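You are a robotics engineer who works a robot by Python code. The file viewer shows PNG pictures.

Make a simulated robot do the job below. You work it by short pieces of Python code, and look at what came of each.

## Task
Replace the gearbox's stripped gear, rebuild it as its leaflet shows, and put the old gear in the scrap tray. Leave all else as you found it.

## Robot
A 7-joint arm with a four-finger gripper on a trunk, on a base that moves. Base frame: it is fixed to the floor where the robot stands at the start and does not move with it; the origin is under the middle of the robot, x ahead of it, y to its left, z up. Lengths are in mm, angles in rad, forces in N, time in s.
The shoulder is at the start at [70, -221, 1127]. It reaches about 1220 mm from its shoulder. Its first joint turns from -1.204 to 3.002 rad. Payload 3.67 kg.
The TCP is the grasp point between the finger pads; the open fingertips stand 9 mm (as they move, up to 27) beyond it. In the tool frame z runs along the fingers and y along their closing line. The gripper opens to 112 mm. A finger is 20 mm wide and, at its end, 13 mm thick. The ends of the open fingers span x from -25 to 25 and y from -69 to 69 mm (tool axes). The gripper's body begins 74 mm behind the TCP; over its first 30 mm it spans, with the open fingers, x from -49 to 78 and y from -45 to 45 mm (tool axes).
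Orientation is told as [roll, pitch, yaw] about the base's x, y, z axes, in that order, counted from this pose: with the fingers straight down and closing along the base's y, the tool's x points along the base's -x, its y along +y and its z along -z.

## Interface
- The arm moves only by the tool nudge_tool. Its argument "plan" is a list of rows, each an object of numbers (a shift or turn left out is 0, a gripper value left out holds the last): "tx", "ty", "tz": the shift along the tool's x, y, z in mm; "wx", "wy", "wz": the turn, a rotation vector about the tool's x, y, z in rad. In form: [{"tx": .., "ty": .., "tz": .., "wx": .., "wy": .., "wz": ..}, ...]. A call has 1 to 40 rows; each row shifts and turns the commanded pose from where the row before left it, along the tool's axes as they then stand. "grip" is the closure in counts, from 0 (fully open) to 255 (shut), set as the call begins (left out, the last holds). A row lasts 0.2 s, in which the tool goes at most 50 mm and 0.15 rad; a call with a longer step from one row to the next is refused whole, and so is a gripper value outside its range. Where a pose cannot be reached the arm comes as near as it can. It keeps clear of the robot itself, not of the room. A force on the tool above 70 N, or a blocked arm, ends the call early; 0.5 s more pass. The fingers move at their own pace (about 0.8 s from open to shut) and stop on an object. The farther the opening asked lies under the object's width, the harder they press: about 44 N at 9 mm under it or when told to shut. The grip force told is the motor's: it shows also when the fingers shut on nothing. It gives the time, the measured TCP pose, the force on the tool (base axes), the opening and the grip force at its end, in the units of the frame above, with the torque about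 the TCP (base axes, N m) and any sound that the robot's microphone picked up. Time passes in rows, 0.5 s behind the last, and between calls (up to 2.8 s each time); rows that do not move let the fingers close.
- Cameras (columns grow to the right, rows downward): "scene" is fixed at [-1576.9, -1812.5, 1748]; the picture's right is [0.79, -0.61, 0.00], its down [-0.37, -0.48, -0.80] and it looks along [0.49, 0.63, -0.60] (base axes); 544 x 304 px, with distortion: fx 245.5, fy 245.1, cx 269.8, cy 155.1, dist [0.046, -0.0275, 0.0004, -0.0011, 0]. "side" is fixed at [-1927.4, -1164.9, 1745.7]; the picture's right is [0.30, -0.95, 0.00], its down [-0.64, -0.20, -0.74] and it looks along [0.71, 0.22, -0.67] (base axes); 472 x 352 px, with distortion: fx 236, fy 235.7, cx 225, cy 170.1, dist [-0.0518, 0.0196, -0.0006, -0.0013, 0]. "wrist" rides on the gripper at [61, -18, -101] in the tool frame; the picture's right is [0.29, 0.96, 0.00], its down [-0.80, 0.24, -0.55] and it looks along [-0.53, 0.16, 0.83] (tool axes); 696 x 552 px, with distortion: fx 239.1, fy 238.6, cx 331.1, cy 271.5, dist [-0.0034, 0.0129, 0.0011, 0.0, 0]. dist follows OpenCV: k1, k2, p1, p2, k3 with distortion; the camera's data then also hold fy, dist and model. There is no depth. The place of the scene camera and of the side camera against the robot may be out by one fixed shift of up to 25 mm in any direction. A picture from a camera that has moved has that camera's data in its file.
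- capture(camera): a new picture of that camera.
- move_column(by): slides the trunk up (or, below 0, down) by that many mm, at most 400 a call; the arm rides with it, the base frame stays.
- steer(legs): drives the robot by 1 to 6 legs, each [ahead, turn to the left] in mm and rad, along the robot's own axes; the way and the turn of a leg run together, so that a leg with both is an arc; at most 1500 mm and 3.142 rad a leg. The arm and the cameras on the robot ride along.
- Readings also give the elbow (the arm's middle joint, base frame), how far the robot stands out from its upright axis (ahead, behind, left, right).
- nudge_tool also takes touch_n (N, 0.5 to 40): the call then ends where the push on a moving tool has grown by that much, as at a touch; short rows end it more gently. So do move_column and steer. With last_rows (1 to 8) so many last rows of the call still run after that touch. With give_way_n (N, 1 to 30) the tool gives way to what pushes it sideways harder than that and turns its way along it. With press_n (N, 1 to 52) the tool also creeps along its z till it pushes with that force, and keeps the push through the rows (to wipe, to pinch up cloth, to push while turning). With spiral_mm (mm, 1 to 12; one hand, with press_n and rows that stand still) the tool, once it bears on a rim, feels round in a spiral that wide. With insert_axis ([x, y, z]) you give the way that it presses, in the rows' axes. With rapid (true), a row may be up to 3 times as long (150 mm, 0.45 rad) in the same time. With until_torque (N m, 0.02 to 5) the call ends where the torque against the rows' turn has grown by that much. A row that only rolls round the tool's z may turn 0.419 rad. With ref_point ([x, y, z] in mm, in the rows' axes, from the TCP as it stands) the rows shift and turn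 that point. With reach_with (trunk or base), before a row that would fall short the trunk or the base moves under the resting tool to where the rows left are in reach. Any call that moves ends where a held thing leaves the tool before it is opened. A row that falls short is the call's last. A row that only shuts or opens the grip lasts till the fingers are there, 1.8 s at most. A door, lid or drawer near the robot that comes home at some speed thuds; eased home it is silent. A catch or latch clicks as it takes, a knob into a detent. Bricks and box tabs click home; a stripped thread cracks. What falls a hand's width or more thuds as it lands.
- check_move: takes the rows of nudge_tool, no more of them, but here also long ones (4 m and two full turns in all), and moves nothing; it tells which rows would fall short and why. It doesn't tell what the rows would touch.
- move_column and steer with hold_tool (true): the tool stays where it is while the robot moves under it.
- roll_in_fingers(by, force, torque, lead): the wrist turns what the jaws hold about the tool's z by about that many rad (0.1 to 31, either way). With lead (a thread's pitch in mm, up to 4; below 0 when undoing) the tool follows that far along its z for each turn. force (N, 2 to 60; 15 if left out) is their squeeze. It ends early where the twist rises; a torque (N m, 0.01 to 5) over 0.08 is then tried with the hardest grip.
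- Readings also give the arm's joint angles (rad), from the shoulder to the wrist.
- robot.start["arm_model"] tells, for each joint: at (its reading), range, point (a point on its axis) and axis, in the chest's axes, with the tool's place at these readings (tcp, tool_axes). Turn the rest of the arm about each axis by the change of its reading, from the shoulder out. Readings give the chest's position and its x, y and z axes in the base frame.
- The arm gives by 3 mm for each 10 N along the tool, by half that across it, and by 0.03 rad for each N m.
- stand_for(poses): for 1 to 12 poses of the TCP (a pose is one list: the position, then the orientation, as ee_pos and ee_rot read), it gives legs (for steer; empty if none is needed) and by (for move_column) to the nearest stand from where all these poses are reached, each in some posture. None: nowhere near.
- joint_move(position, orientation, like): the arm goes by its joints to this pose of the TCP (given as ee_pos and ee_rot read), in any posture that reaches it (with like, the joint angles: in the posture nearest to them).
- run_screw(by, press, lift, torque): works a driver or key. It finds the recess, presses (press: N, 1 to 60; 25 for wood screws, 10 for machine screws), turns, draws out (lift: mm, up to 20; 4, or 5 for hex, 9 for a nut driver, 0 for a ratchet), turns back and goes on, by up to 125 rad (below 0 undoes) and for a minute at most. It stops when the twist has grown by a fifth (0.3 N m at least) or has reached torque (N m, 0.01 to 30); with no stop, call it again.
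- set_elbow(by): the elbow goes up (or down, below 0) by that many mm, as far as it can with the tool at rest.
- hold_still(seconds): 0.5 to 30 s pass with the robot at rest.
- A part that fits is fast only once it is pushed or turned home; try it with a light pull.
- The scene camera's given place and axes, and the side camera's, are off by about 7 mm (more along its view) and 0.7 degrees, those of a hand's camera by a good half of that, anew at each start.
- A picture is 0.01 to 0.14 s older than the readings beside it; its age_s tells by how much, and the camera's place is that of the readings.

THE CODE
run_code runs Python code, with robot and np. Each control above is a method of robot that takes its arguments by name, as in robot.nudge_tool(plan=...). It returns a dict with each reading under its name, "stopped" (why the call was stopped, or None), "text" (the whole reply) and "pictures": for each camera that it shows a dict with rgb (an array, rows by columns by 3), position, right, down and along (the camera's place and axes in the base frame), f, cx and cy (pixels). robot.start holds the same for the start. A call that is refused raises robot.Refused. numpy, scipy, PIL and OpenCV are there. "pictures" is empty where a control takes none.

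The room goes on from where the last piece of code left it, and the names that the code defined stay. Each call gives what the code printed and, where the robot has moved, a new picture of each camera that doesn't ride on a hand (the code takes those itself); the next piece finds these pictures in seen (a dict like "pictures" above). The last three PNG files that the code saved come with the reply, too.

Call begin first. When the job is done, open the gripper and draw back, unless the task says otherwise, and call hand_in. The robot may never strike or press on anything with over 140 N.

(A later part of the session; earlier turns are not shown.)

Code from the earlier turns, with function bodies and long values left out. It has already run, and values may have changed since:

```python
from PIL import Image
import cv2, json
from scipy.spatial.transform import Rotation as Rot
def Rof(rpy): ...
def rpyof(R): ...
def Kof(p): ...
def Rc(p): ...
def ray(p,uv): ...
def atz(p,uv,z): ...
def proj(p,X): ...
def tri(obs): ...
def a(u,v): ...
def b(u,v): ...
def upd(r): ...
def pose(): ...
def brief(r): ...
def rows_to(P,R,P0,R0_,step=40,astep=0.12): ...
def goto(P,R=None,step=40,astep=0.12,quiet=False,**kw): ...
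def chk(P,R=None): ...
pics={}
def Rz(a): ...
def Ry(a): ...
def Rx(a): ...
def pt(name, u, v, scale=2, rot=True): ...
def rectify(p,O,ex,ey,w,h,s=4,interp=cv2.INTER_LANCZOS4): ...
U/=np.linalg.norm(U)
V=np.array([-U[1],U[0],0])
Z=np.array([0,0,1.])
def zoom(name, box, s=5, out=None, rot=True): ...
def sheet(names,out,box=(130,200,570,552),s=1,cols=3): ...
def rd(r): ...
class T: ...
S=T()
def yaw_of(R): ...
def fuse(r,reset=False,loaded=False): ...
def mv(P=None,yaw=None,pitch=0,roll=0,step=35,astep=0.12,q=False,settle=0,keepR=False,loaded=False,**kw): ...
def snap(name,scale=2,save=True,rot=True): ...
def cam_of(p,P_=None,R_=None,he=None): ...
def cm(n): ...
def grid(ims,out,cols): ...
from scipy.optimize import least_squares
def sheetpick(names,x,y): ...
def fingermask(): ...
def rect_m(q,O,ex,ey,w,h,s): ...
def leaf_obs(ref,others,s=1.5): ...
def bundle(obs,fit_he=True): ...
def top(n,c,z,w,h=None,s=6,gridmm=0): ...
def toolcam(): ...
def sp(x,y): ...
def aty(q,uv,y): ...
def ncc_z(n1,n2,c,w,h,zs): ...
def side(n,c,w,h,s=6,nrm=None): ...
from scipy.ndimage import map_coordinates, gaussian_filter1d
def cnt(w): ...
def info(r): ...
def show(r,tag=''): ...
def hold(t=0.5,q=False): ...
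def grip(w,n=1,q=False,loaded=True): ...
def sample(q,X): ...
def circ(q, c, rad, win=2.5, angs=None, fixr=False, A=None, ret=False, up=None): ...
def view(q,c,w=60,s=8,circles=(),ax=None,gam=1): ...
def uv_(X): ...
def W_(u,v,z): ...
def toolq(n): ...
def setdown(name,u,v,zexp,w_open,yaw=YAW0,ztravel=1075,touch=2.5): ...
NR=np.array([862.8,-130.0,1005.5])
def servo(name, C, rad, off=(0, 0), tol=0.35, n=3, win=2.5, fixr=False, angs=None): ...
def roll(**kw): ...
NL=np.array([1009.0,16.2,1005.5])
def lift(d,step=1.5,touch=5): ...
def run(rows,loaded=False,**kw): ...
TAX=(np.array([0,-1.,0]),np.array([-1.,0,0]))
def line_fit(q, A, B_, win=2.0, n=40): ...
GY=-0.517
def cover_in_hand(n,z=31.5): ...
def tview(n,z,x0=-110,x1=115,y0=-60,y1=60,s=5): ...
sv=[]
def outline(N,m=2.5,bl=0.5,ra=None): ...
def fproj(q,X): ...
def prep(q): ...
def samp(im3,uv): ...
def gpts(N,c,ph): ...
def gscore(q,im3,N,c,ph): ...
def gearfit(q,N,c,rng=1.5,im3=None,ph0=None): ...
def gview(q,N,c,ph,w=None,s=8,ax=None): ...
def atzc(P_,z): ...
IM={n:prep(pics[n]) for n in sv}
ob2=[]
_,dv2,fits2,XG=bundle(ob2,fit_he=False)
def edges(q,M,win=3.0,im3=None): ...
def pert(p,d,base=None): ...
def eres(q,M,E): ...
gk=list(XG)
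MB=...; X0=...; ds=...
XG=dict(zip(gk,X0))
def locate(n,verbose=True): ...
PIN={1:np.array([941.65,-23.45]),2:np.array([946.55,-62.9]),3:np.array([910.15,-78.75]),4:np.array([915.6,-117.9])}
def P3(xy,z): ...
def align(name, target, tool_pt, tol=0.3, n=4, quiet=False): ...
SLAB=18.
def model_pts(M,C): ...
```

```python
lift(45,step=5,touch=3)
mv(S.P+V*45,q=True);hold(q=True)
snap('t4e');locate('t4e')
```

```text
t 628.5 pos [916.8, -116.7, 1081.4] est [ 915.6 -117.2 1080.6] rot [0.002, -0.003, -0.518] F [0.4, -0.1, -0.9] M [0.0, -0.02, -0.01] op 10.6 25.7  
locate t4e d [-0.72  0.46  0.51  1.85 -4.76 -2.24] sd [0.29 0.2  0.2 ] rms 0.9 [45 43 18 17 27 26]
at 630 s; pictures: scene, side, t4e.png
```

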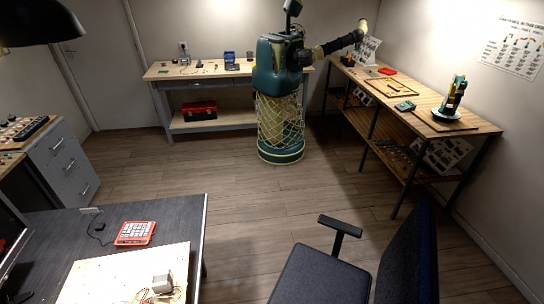

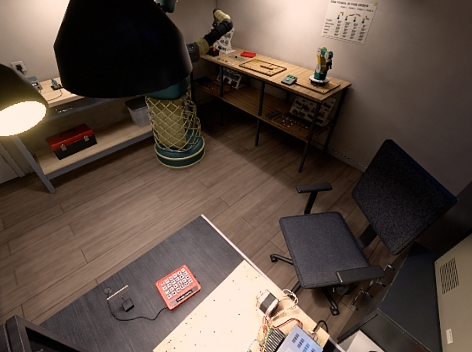

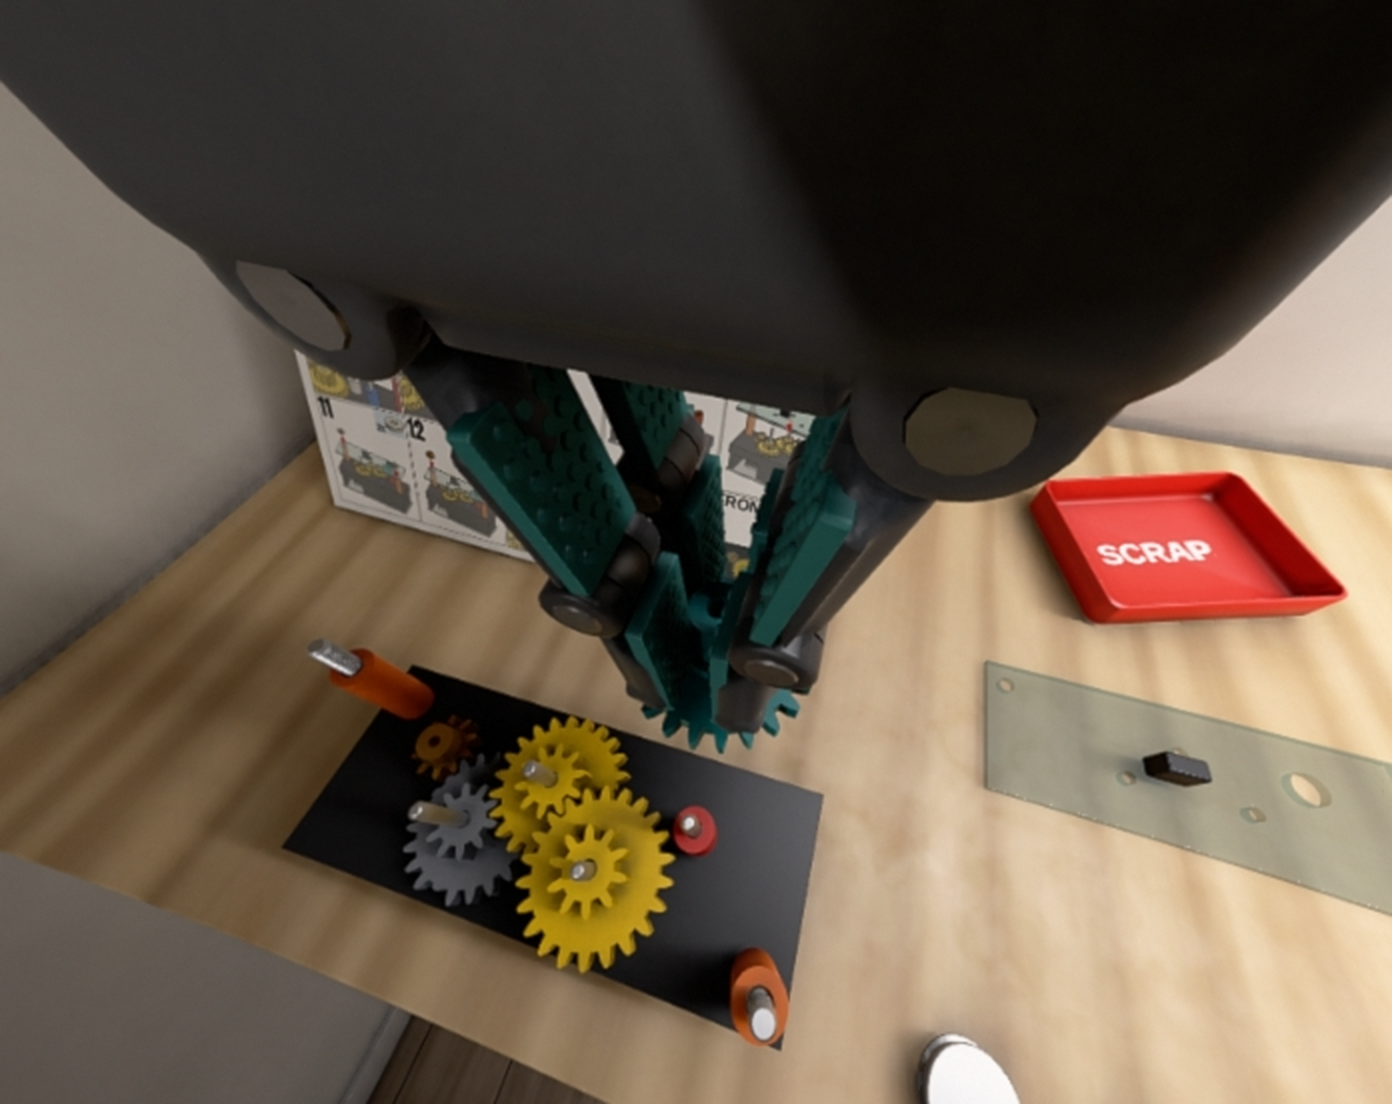

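```python
setdown('teal',218,40,902,24,yaw=GY,touch=3)
def prof(n):
    im=rectify(toolq(n),np.array([25,60,-50.]),np.array([0,-1.,0]),np.array([0,0,1.]),120,85,7,cv2.INTER_CUBIC)
    im=np.ascontiguousarray((255*(im/255.)**0.6).astype('u1'))
    for y in range(-60,61,10):
        for z in range(-50,36,10): cv2.drawMarker(im,((60-y)*7,(z+50)*7),(255,0,0) if y==0 or z==0 else (255,0,255),cv2.MARKER_CROSS,7,1)
    return im
grid([prof('gr180'),prof('gr200')],'sh.png',2)
```

```text
t 636.4 pos [853.5, -269.1, 903.6] est [ 853.2 -268.   903.6] rot [0.0, 0.001, -0.517] F [-0.2, 0.7, -1.0] M [0.02, 0.01, 0.0] op 10.6 25.5 stopped in row 7: TOUCH 
hold t 636.9 pos [853.5, -269.0, 903.6] est [ 853.2 -268.   903.6] rot [0.0, 0.001, -0.517] F [-0.5, 0.4, -0.8] M [-0.01, -0.02, -0.01] op 10.6 25.3  ['mean force: [-0.02, 0.0, -0.4]']
grip t 637.6 pos [853.0, -268.9, 903.1] est [ 853.2 -268.   903.6] rot [0.0, 0.001, -0.517] F [0.3, -0.7, -0.7] M [0.01, -0.02, -0.01] op 24.6 0.0  ['mean force: [0.06, 0.08, -0.13]']
at 640 s; pictures: scene, side, teal_up.png, sh.png
```

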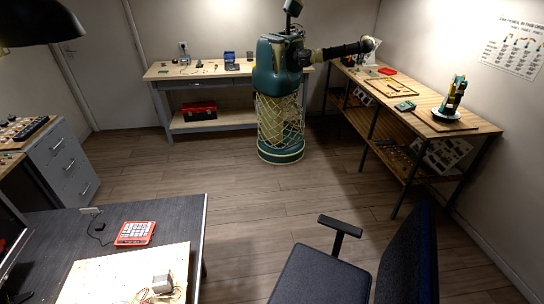

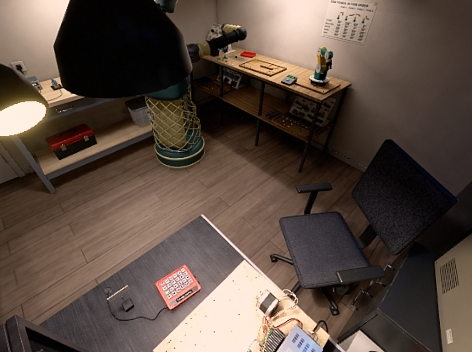

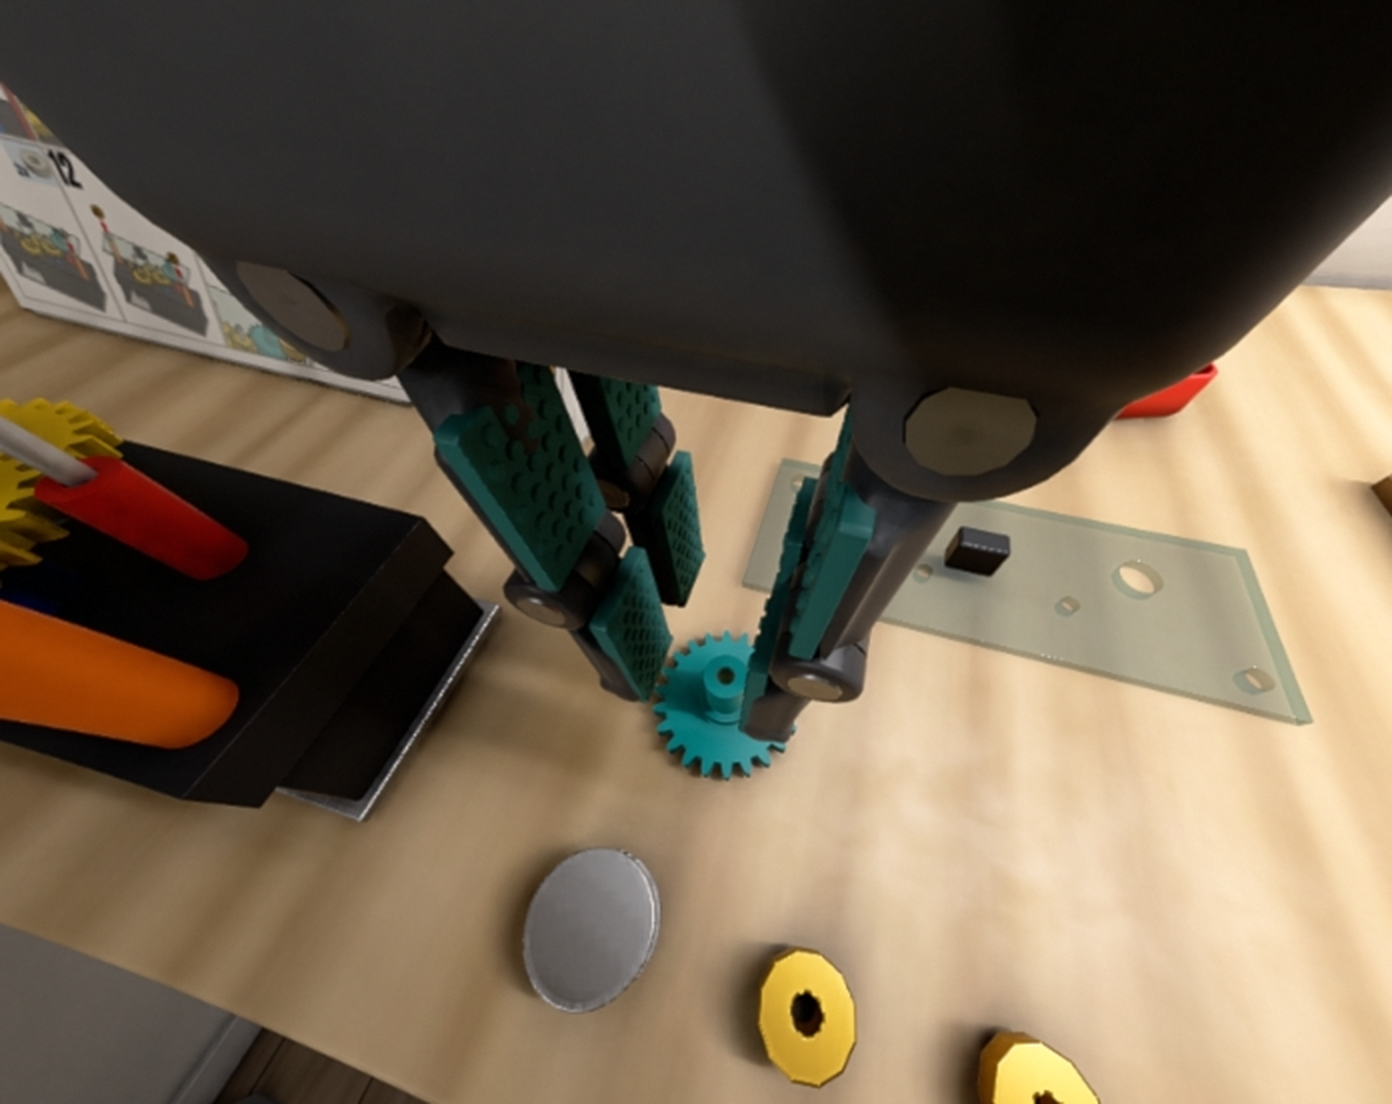

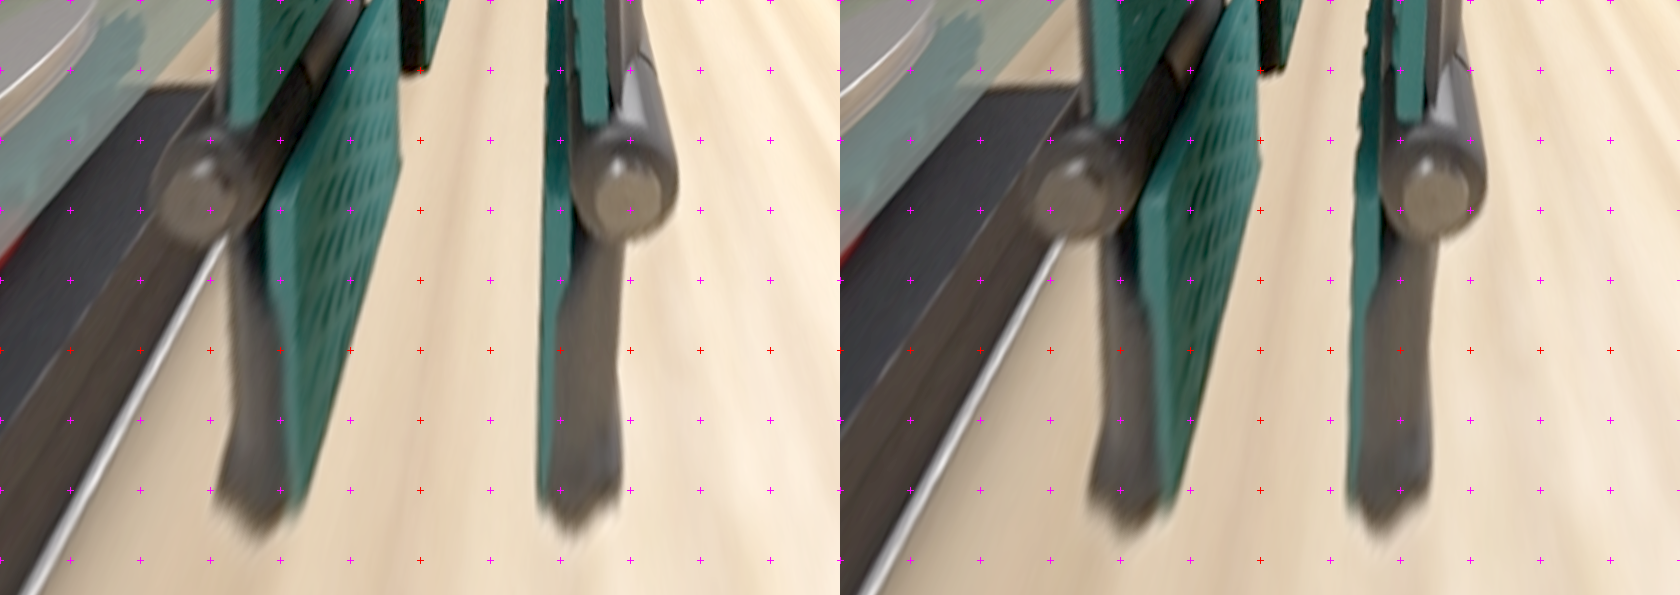

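```python
def model_pts(M,C):
    u0,v0,a_,b_,th,z=M[:6];Uu=Rz(th)@U;Vv=Rz(th)@V;c=W_(u0,v0,z)
    X=[];Nn=[];K=[]
    for i,(d,e,h,l) in enumerate([(Vv,Uu,b_,a_),(-Vv,Uu,b_,a_),(Uu,Vv,a_,b_),(-Uu,Vv,a_,b_)]):
        s=np.linspace(-0.96,0.96,50 if i<2 else 22);o=(C-c)@d-h
        X.append(c+d*h+s[:,None]*l*e-Z*(SLAB if o>0 else 0));Nn.append(np.tile(d,(len(s),1)));K+=[i if o<OMAX else -1]*len(s)
    for j in range(2):
        cc=np.array([M[6+2*j],M[7+2*j],0]);r_=M[10+j];d=np.array([C[0],C[1],0])-cc;L=np.linalg.norm(d);d/=L
        al=np.arccos(min(0.99,r_/L));zs=np.linspace(939,977,14)
        for sg in(-1,1):
            n_=Rz(sg*al)@d;X.append(cc+n_*r_+zs[:,None]*Z);Nn.append(np.tile(n_,(len(zs),1)));K+=[4+j if L>25 else -1]*len(zs)
    return np.concatenate(X),np.concatenate(Nn),np.array(K)
OMAX=14
im=side('f1',W_(-5,-41,915),260,70,5,nrm=Rz(0.015)@U);Image.fromarray(im).save('sd.png')
mv([S.P[0],S.P[1],1060],q=True)
grip(33,q=True,loaded=False)
mv(P3(PIN[3],1060),np.radians(-61.4),q=True)
mv(P3(PIN[3],1030),step=10,q=True)
align('g3a',PIN[3],[0,0.3,45],n=2,tol=0.5)
c,ph,s_=gearfit(cm('g3a'),10,P3(PIN[3],978.9));print(c,np.degrees(ph),s_, np.degrees(rpyof(pics['g3a']['fit'][1])[2]))
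snap('g3a')
```

```text
locate g3a d [-0.22  0.6   2.04  1.22  1.84  3.87] sd [0.17 0.27 0.16] rms 0.95 [27  0  4 17 18 27]
  align err [ 0.11 -0.93] z 987.1 tilt [-2.5  1.4]
locate g3a d [-0.02  0.85  1.63  0.87  0.62  3.96] sd [0.17 0.27 0.16] rms 0.92 [27  0  4 17 18 27]
  align err [-0.19 -0.51] z 986.8 tilt [-2.   1.3]
[910.413 -78.748 978.9  ] 29.610657114893083 0.5692065954208374 -61.1071800517311
at 646 s; pictures: scene, side, sd.png, g3a.png
```

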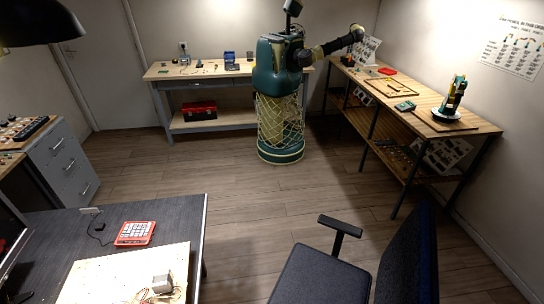

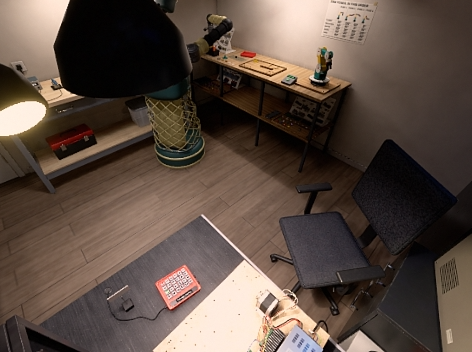

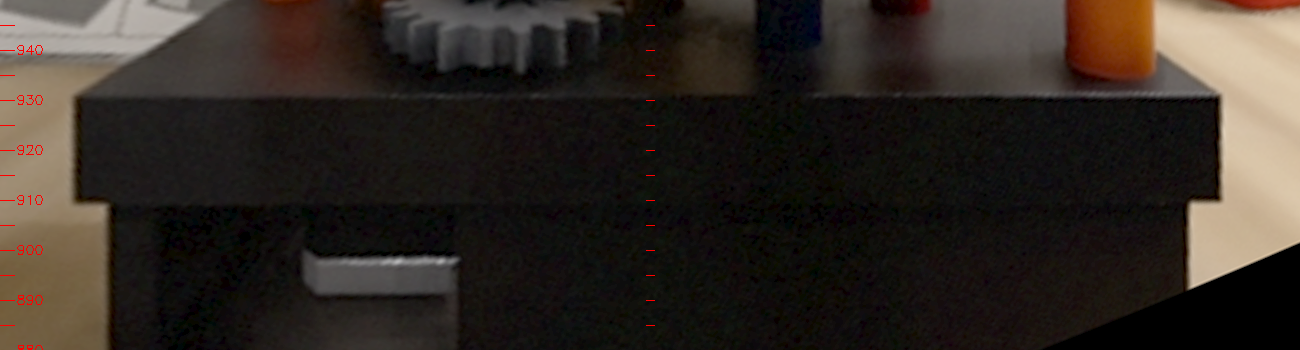

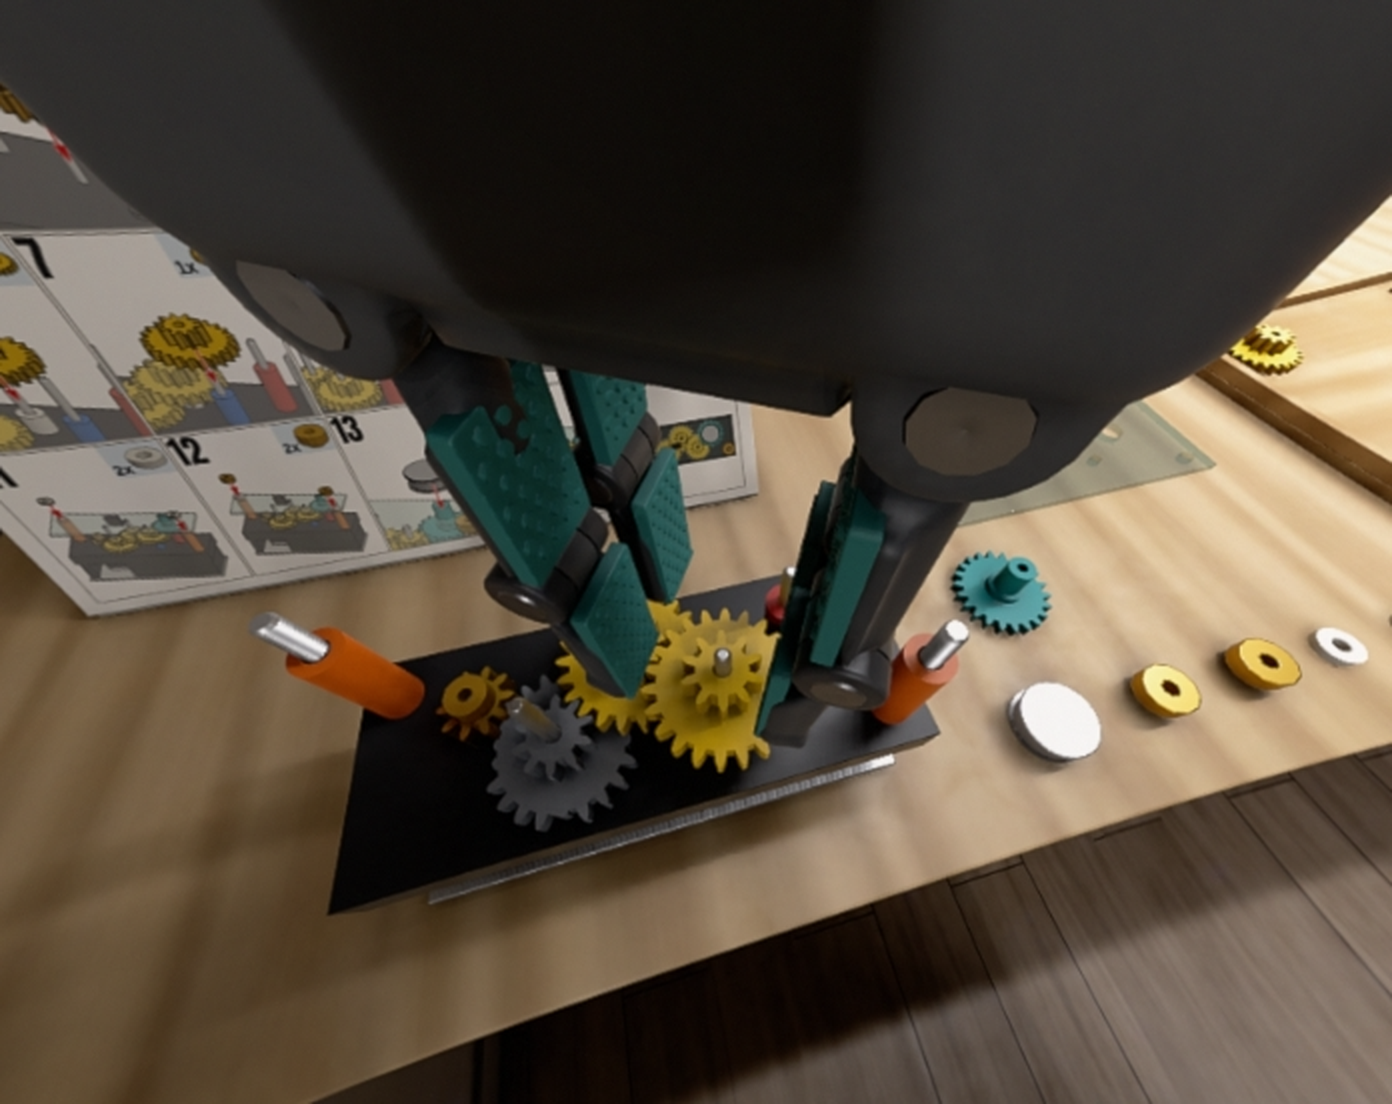

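```python
SLAB=21.;OMAX=8
mv(S.P+np.array([-0.1,-0.4,0]),np.radians(-60.7),q=True)
mv([S.P[0],S.P[1],1000],step=3,touch_n=3)
r=mv([S.P[0],S.P[1],987],step=1,touch_n=3);hold()
snap('g3t',save=False);locate('g3t');print(pics['g3t']['fit'][0])
mv(S.P+Z*2,keepR=True,q=True);hold(q=True)
snap('g3b');locate('g3b')
zt=pics['g3b']['fit'][0][2]-978.9
c,ph,s_=gearfit(toolq('g3b'),10,[0,0,zt]);print(c,np.degrees(ph),s_)
```

```text
t 649.3 pos [909.6, -78.2, 999.3] est [910.  -79.5 999.9] rot [-0.004, 0.003, -1.058] F [-0.5, -0.4, -0.2] M [-0.01, 0.0, 0.04] op 32.3 0.1  
 t 652.4 pos [909.8, -79.1, 990.2] est [910.  -79.5 990.2] rot [-0.002, 0.003, -1.058] F [-0.4, 0.5, 0.4] M [0.02, -0.01, 0.01] op 32.3 0.2 stopped in row 13: TOUCH 
hold t 652.9 pos [909.8, -79.1, 990.2] est [910.  -79.5 990.2] rot [-0.004, 0.003, -1.058] F [0.1, 0.3, 1.0] M [0.04, 0.01, 0.0] op 32.3 0.4  ['mean force: [-0.05, 0.11, 0.67]']
locate g3t d [-0.6  -0.64  1.16  1.56  1.38  1.78] sd [0.11 0.21 0.12] rms 1.04 [19  0  6 17 15 28]
[909.44  -80.156 991.361]
locate g3b d [-0.92 -0.35  0.84  1.4   2.11  0.94] sd [0.1  0.21 0.13] rms 1.05 [19  0  5 17 17 27]
[-0.317  1.776 14.156] 17.796250040608015 0.5342258214950562
at 654 s; pictures: scene, side, g3b.png
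```

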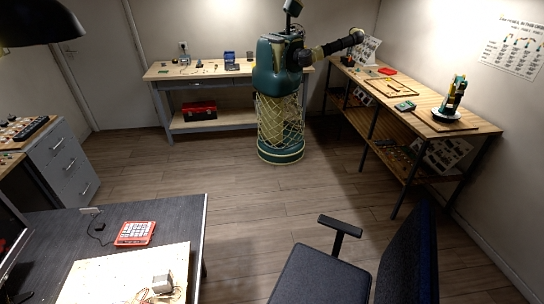

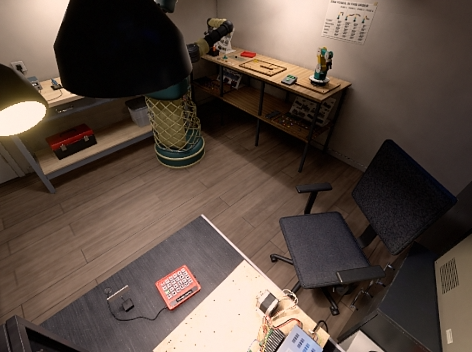

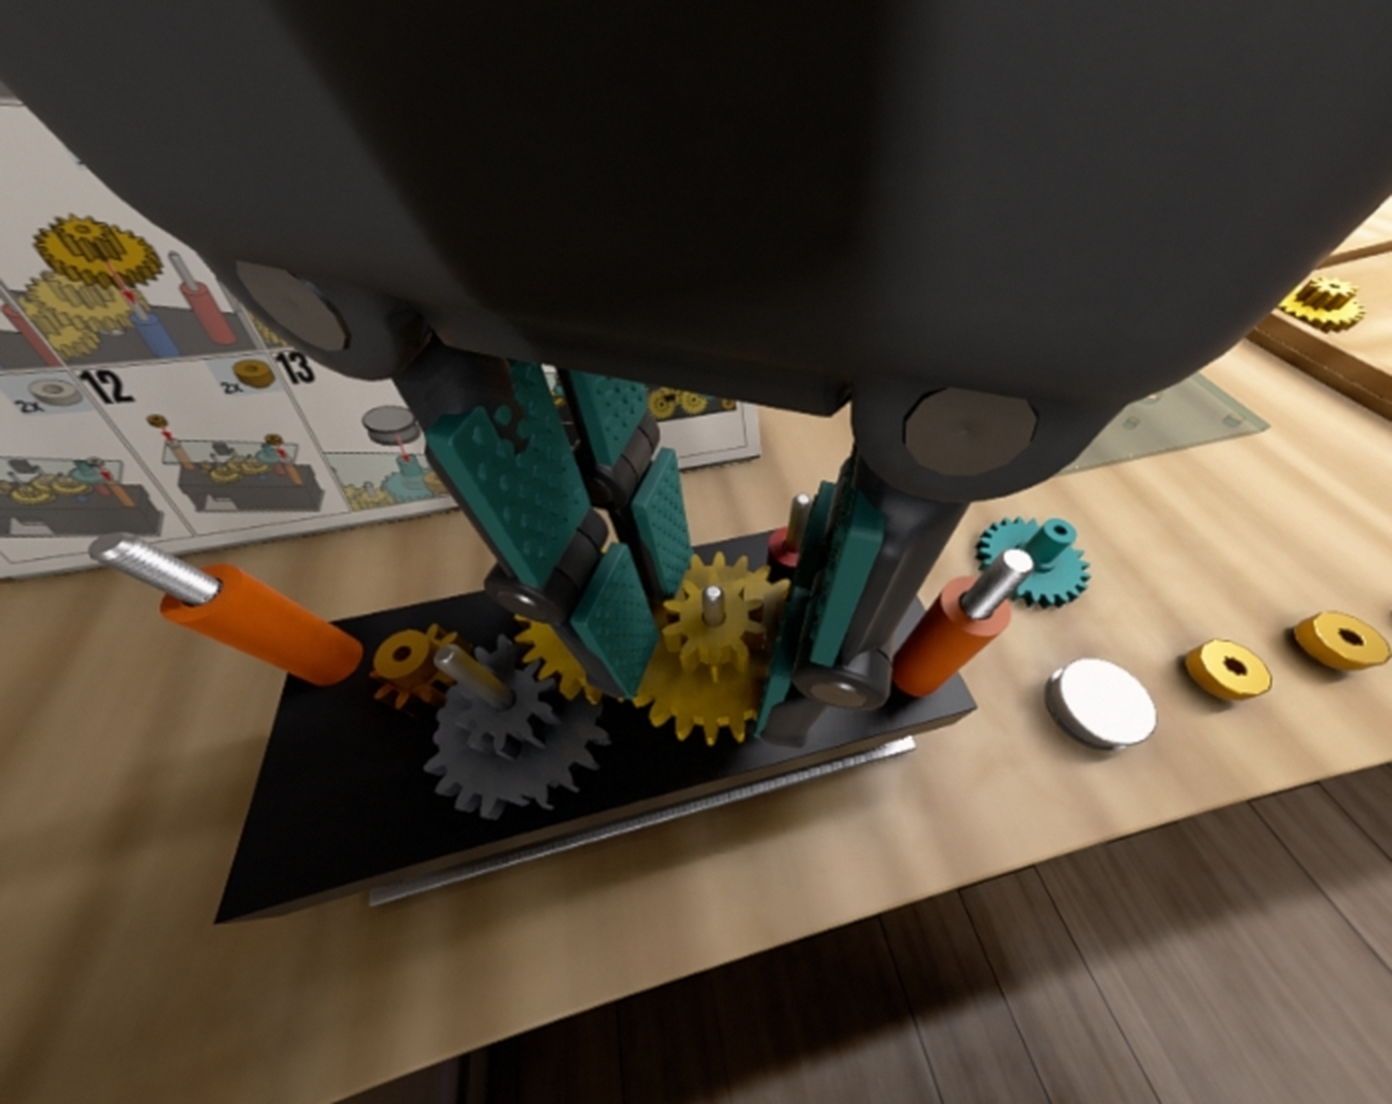

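```python
def center_gear(name,zt,n=3,tol=0.35,ph0=None):
    for i in range(n):
        hold(q=True);snap(name,save=False)
        c,ph,s_=gearfit(toolq(name),10,[0,0.3,zt],rng=2.25)
        e=np.array([c[0],c[1]-0.35,0]);print('  gear in tool',c.round(2),round(np.degrees(ph),1),round(s_,2))
        if np.linalg.norm(e)<tol or i==n-1 or s_<0.25:break
        mv(S.P+S.R@e*0.85,keepR=True,q=True)
    return c,ph
def inhand(name,zt):
    q=toolq(name);im3=prep(q)
    a_=gearfit(q,10,[0,0.3,zt],im3=im3);b_=gearfit(q,22,[0,0.3,zt+11.8],im3=im3)
    print('  in hand P',a_[0].round(2),round(np.degrees(a_[1]),1),round(a_[2],2),' W',b_[0].round(2),round(np.degrees(b_[1]),1),round(b_[2],2))
    return a_,b_
center_gear('g3b',14.2)
grip(27,2,q=True);grip(16,3);hold()
snap('g3c',save=False);locate('g3c');inhand('g3c',14.2)
lift(5,step=1,touch=3);hold()
lift(15,step=1,touch=3)
lift(16,step=1.5,touch=3);hold(q=True)
snap('g3d');P_,R_=locate('g3d');a_,b_=inhand('g3d',14.2);print(P_+R_@b_[0])
grid([gview(toolq('g3d'),10,*a_[:2],ax=TAX),gview(toolq('g3d'),22,*b_[:2],ax=TAX)],'sh.png',2)
```

```text
gear in tool [-0.34  1.78 14.2 ] 17.8 0.54
  gear in tool [ 0.84  0.23 14.2 ] 18.0 0.52
  gear in tool [-0.16 -0.29 14.2 ] 18.0 0.49
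grip t 658.0 pos [912.0, -77.8, 991.9] est [910.8 -78.5 992.3] rot [0.001, -0.004, -1.057] F [0.0, -0.3, 1.3] M [0.0, 0.02, -0.01] op 24.3 35.0  ['mean force: [-0.58, 0.14, -0.07]']
hold t 658.5 pos [911.9, -77.8, 991.9] est [910.8 -78.5 992.3] rot [0.001, -0.004, -1.057] F [-0.8, -0.7, -0.2] M [0.02, 0.04, 0.01] op 24.3 34.3  ['mean force: [-0.73, -0.55, 0.14]']
locate g3c d [ 0.41  0.09  1.12 -2.33 -2.92  1.6 ] sd [0.1  0.2  0.11] rms 1.01 [22  0  9 17 24 28]
  in hand P [-0.02 -0.31 14.2 ] 18.2 0.3  W [ 1.02 -0.3  26.  ] 1.2 0.23
 t 660.0 pos [910.7, -78.4, 998.4] est [910.8 -78.5 997.4] rot [0.001, -0.004, -1.057] F [-0.3, -0.2, -0.5] M [0.0, 0.0, 0.01] op 24.3 34.3  
hold t 660.5 pos [910.3, -78.2, 997.9] est [910.8 -78.5 997.4] rot [0.001, -0.004, -1.057] F [-0.2, 0.6, -0.6] M [0.0, -0.01, -0.03] op 24.3 34.7  ['mean force: [0.04, 0.06, -0.2]']
 t 663.8 pos [911.3, -79.1, 1011.2] est [ 910.8  -78.6 1012.3] rot [0.001, -0.004, -1.057] F [0.1, -0.5, 0.4] M [0.03, 0.02, -0.01] op 24.3 34.6  
 t 666.4 pos [911.1, -77.9, 1029.1] est [ 910.9  -78.5 1028.4] rot [0.001, -0.004, -1.057] F [-1.7, 0.1, -0.7] M [0.03, 0.0, 0.05] op 24.3 34.7  
locate g3d d [ 0.14 -0.03  1.   -2.78 -2.77  1.2 ] sd [0.16 0.27 0.14] rms 0.94 [16  0 10 17 26 28]
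  in hand P [-0.22  0.22 14.2 ] 17.2 0.37  W [ 1.76  0.81 26.  ] 14.7 0.12
[ 910.889  -76.673 1003.356]
at 667 s; pictures: scene, side, g3d.png, sh.png
```

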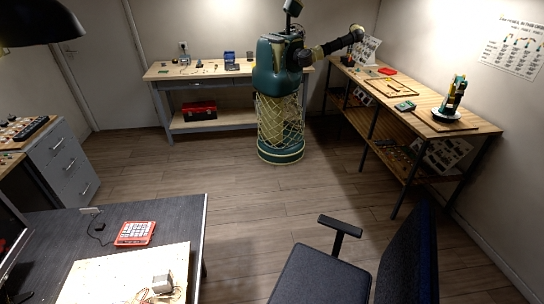

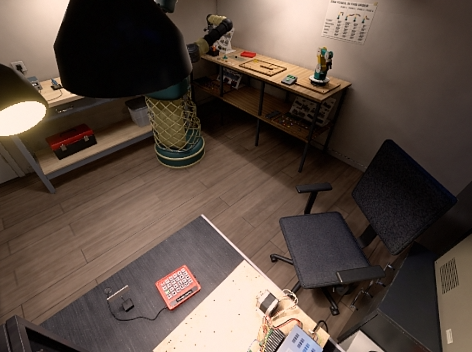

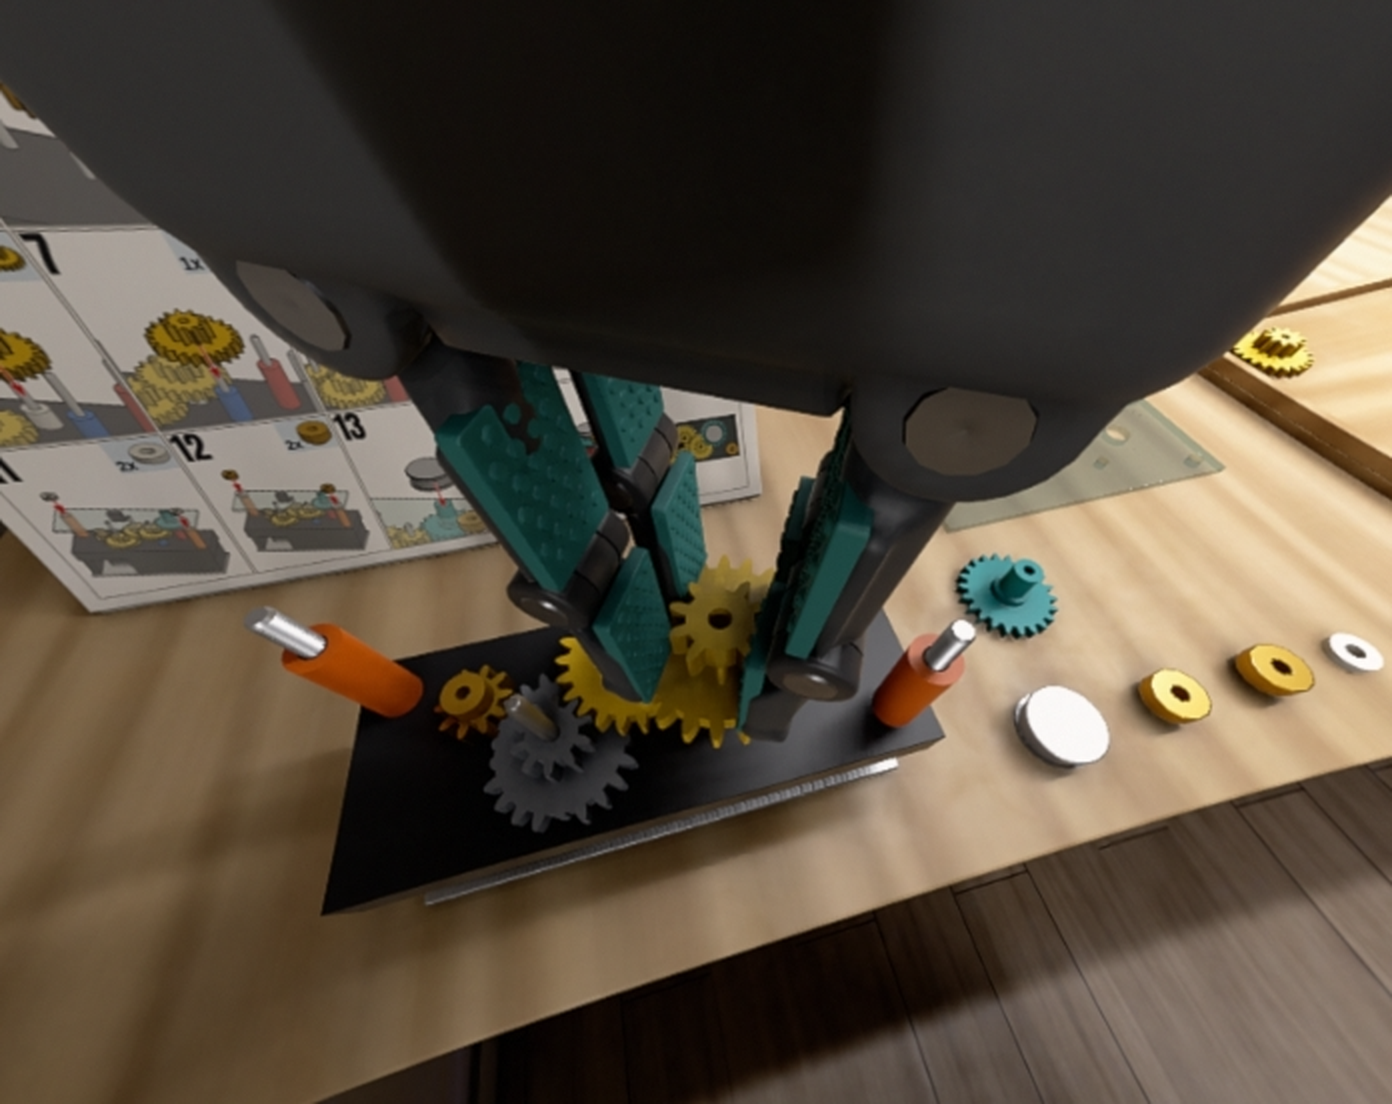

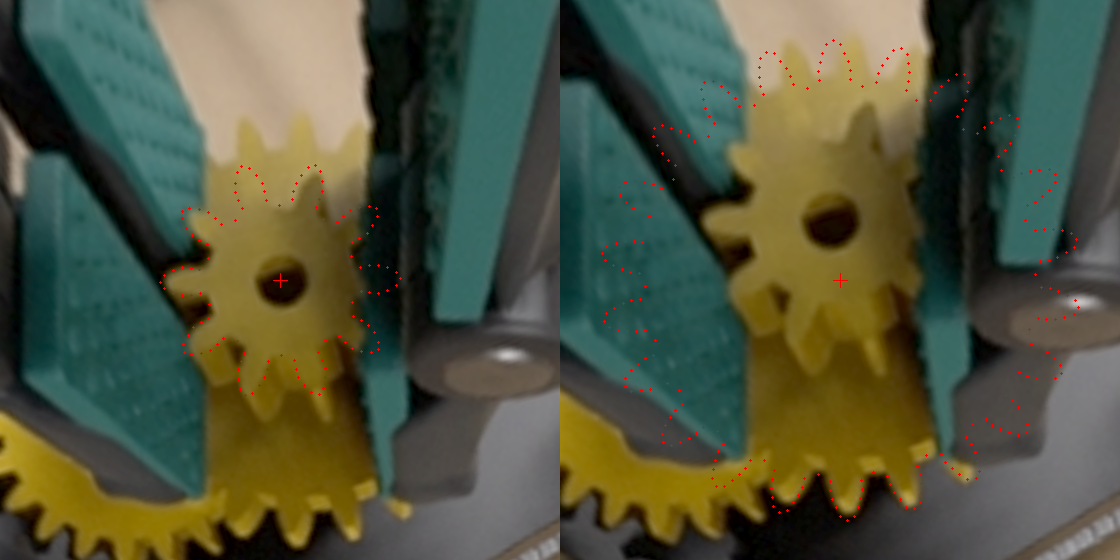

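```python
lift(40,step=5,touch=3)
setdown('g3',300,38,897,34,yaw=S.yaw,touch=3)
mv([S.P[0],S.P[1],1060],q=True)
mv(P3(PIN[2],1060)+V*25,GY,q=True);hold(q=True)
snap('g2a');locate('g2a')
def phases(n,keys):
    out={};im3=prep(pics[n])
    for k in keys:
        N=10 if (k.endswith('P') or k=='mot') else 22
        c,ph,s_=gearfit(cm(n),N,XG[k],im3=im3);out[k]=ph;print('  ',k,c.round(2),round(np.degrees(ph),1),round(s_,2))
    return out
phases('g2a',['g2P','g2W','g1P','g1W','mot'])
```

```text
t 668.9 pos [910.5, -77.7, 1068.1] est [ 910.8  -78.4 1068.3] rot [0.001, -0.004, -1.057] F [-0.5, 0.6, 0.1] M [0.0, 0.02, 0.01] op 24.3 34.3  
 t 677.1 pos [808.0, -337.8, 897.1] est [ 809.6 -337.4  897.1] rot [0.001, -0.004, -1.057] F [-0.9, -0.6, -0.3] M [-0.02, 0.02, -0.03] op 24.3 34.5 stopped in row 9: TOUCH 
hold t 677.6 pos [808.0, -337.8, 897.1] est [ 809.6 -337.4  897.1] rot [0.001, -0.004, -1.057] F [-0.7, -0.3, -0.4] M [0.0, 0.03, 0.03] op 24.3 34.6  ['mean force: [-0.02, 0.1, -0.07]']
grip t 678.3 pos [807.5, -337.8, 896.6] est [ 809.6 -337.4  897.1] rot [0.001, -0.004, -1.057] F [0.3, 0.0, -0.4] M [0.04, 0.02, -0.02] op 33.9 0.1  ['mean force: [-0.17, 0.0, -0.16]']
locate g2a d [-0.8   0.67  2.89  3.15 -3.61 -3.19] sd [0.23 0.22 0.11] rms 0.81 [30 47 16 16 27 25]
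   g2P [946.48 -62.89 967.83] 16.0 0.75
   g2W [946.47 -62.91 955.97] 2.8 0.84
   g1P [941.65 -23.46 956.86] 34.0 0.75
   g1W [941.4  -23.53 945.  ] 14.5 0.54
   mot [978.18  -7.68 946.44] 24.1 0.7
at 684 s; pictures: scene, side, g3_up.png, g2a.png
```

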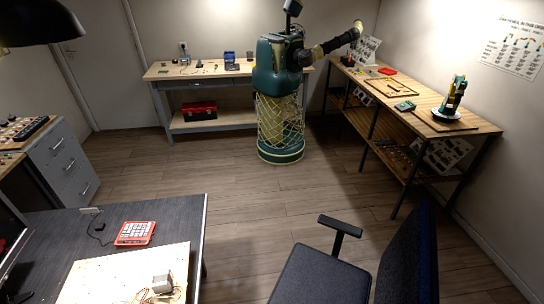

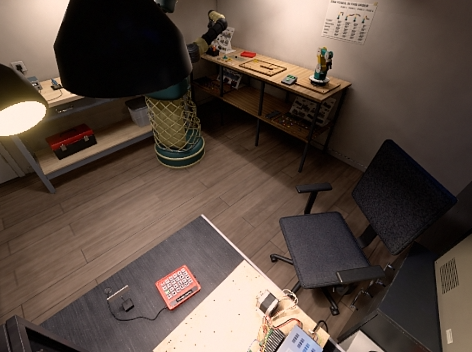

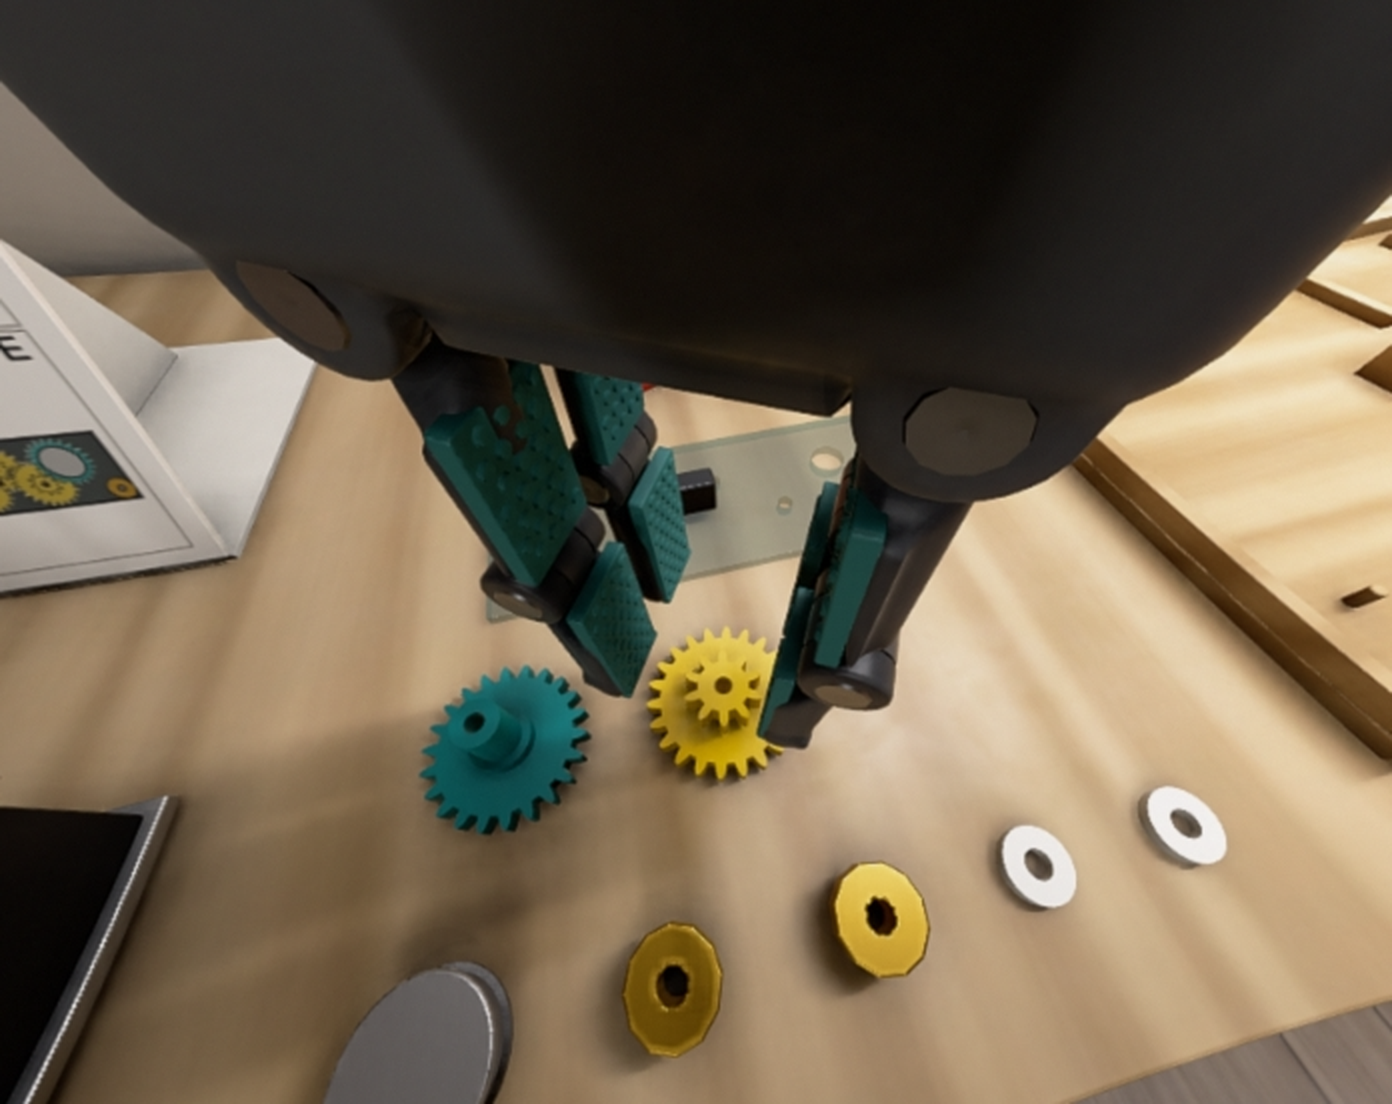

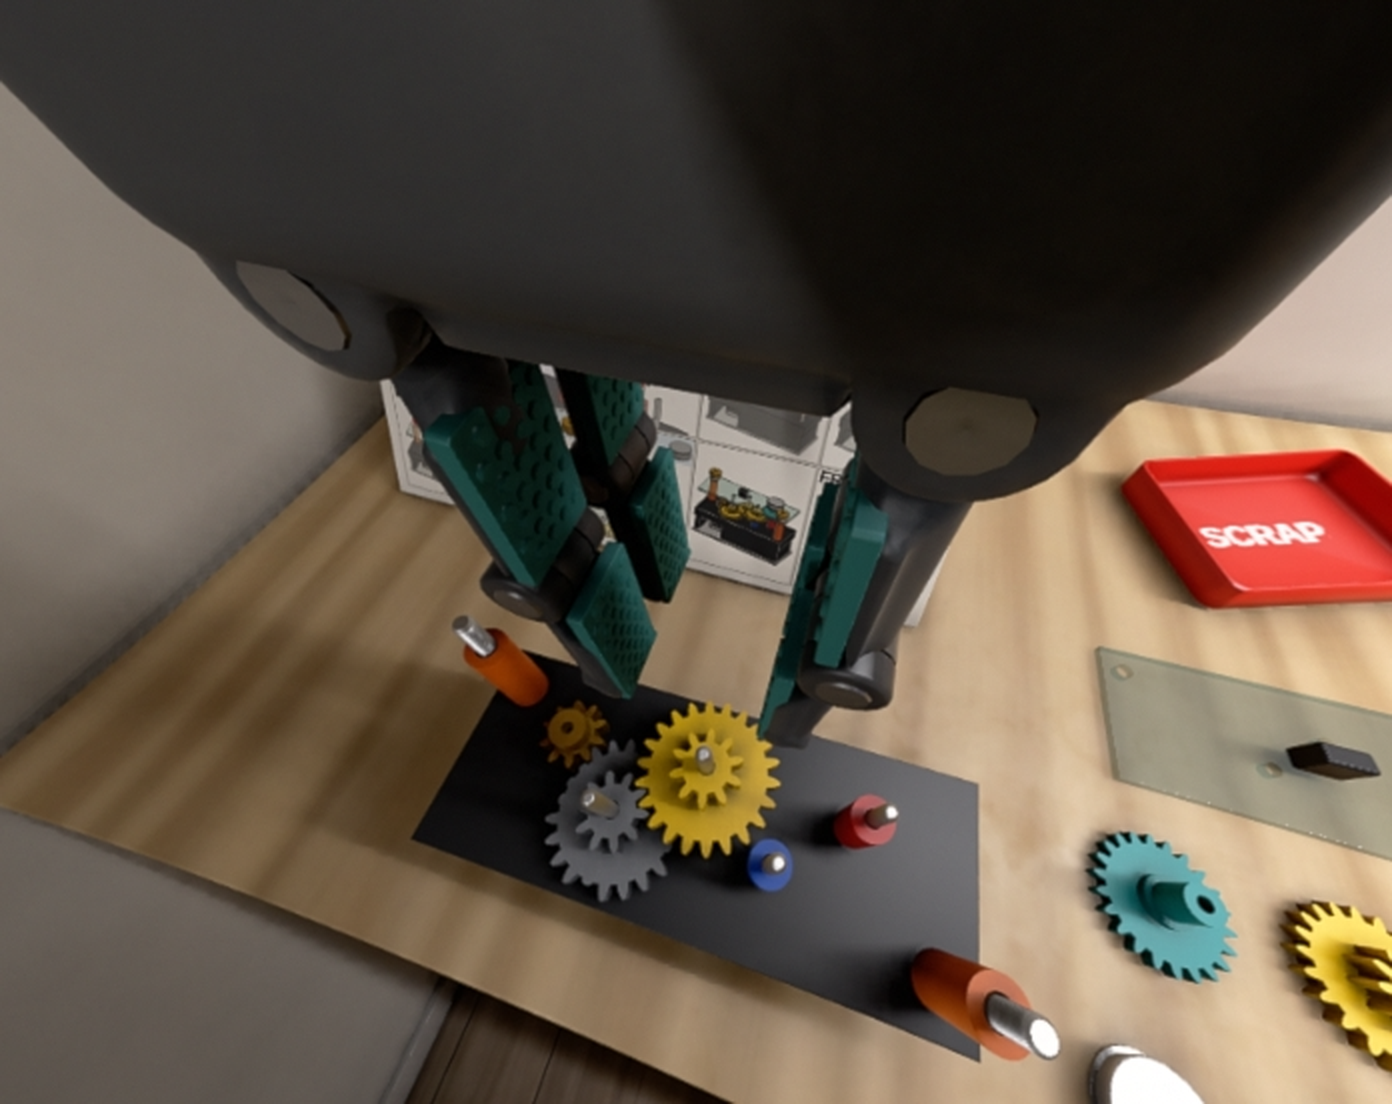

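```python
def take_gear(name,k,yawdeg,wheel_z):
    grip(33,q=True,loaded=False)
    mv(P3(PIN[k],1050),np.radians(yawdeg),q=True)
    mv(P3(PIN[k],1025),step=10,q=True)
    align(name+'a',PIN[k],[0,0.3,45],n=2,tol=0.5,quiet=True)
    r=mv([S.P[0],S.P[1],wheel_z+31],step=3,touch_n=3)
    if r['stopped']: raise RuntimeError('touch on the way down')
    r=mv([S.P[0],S.P[1],wheel_z+19],step=1,touch_n=3);hold()
    mv(S.P+Z*2,keepR=True,q=True);hold(q=True)
    snap(name+'b');P_,R_=locate(name+'b')
    zt=P_[2]-(wheel_z+11.8);print('zt',zt)
    center_gear(name+'b',zt)
    return zt
zt=take_gear('g2',2,-74,956)
```

```text
align err [0.63 1.32] z 980.7 tilt [2.  4.8]
  align err [0.31 0.25] z 981.0 tilt [2.6 4.3]
 t 692.4 pos [946.4, -61.9, 987.3] est [946.9 -62.  987. ] rot [0.002, 0.0, -1.293] F [-0.2, 0.5, 0.5] M [-0.02, 0.01, -0.03] op 32.8 0.1  
 t 695.4 pos [947.4, -60.7, 979.2] est [946.9 -62.  979.2] rot [0.002, 0.0, -1.293] F [0.5, -1.1, 1.2] M [0.01, 0.05, 0.04] op 32.8 0.1 stopped in row 12: TOUCH 
hold t 695.9 pos [947.4, -60.7, 979.2] est [946.9 -62.  979.2] rot [0.002, 0.0, -1.293] F [0.9, -0.6, 0.7] M [0.04, 0.02, 0.0] op 32.8 0.6  ['mean force: [-0.07, -0.02, 0.87]']
locate g2b d [-0.13 -0.38  1.33  4.16 -3.19 -0.78] sd [0.08 0.09 0.06] rms 0.92 [17 34 11 16 26 27]
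zt 14.509646757962628
  gear in tool [-0.39 -0.32 14.51] 17.7 0.6
  gear in tool [ 0.39  0.74 14.51] 17.5 0.63
  gear in tool [ 0.41  0.72 14.51] 17.6 0.64
at 699 s; pictures: scene, side, g2b.png
```

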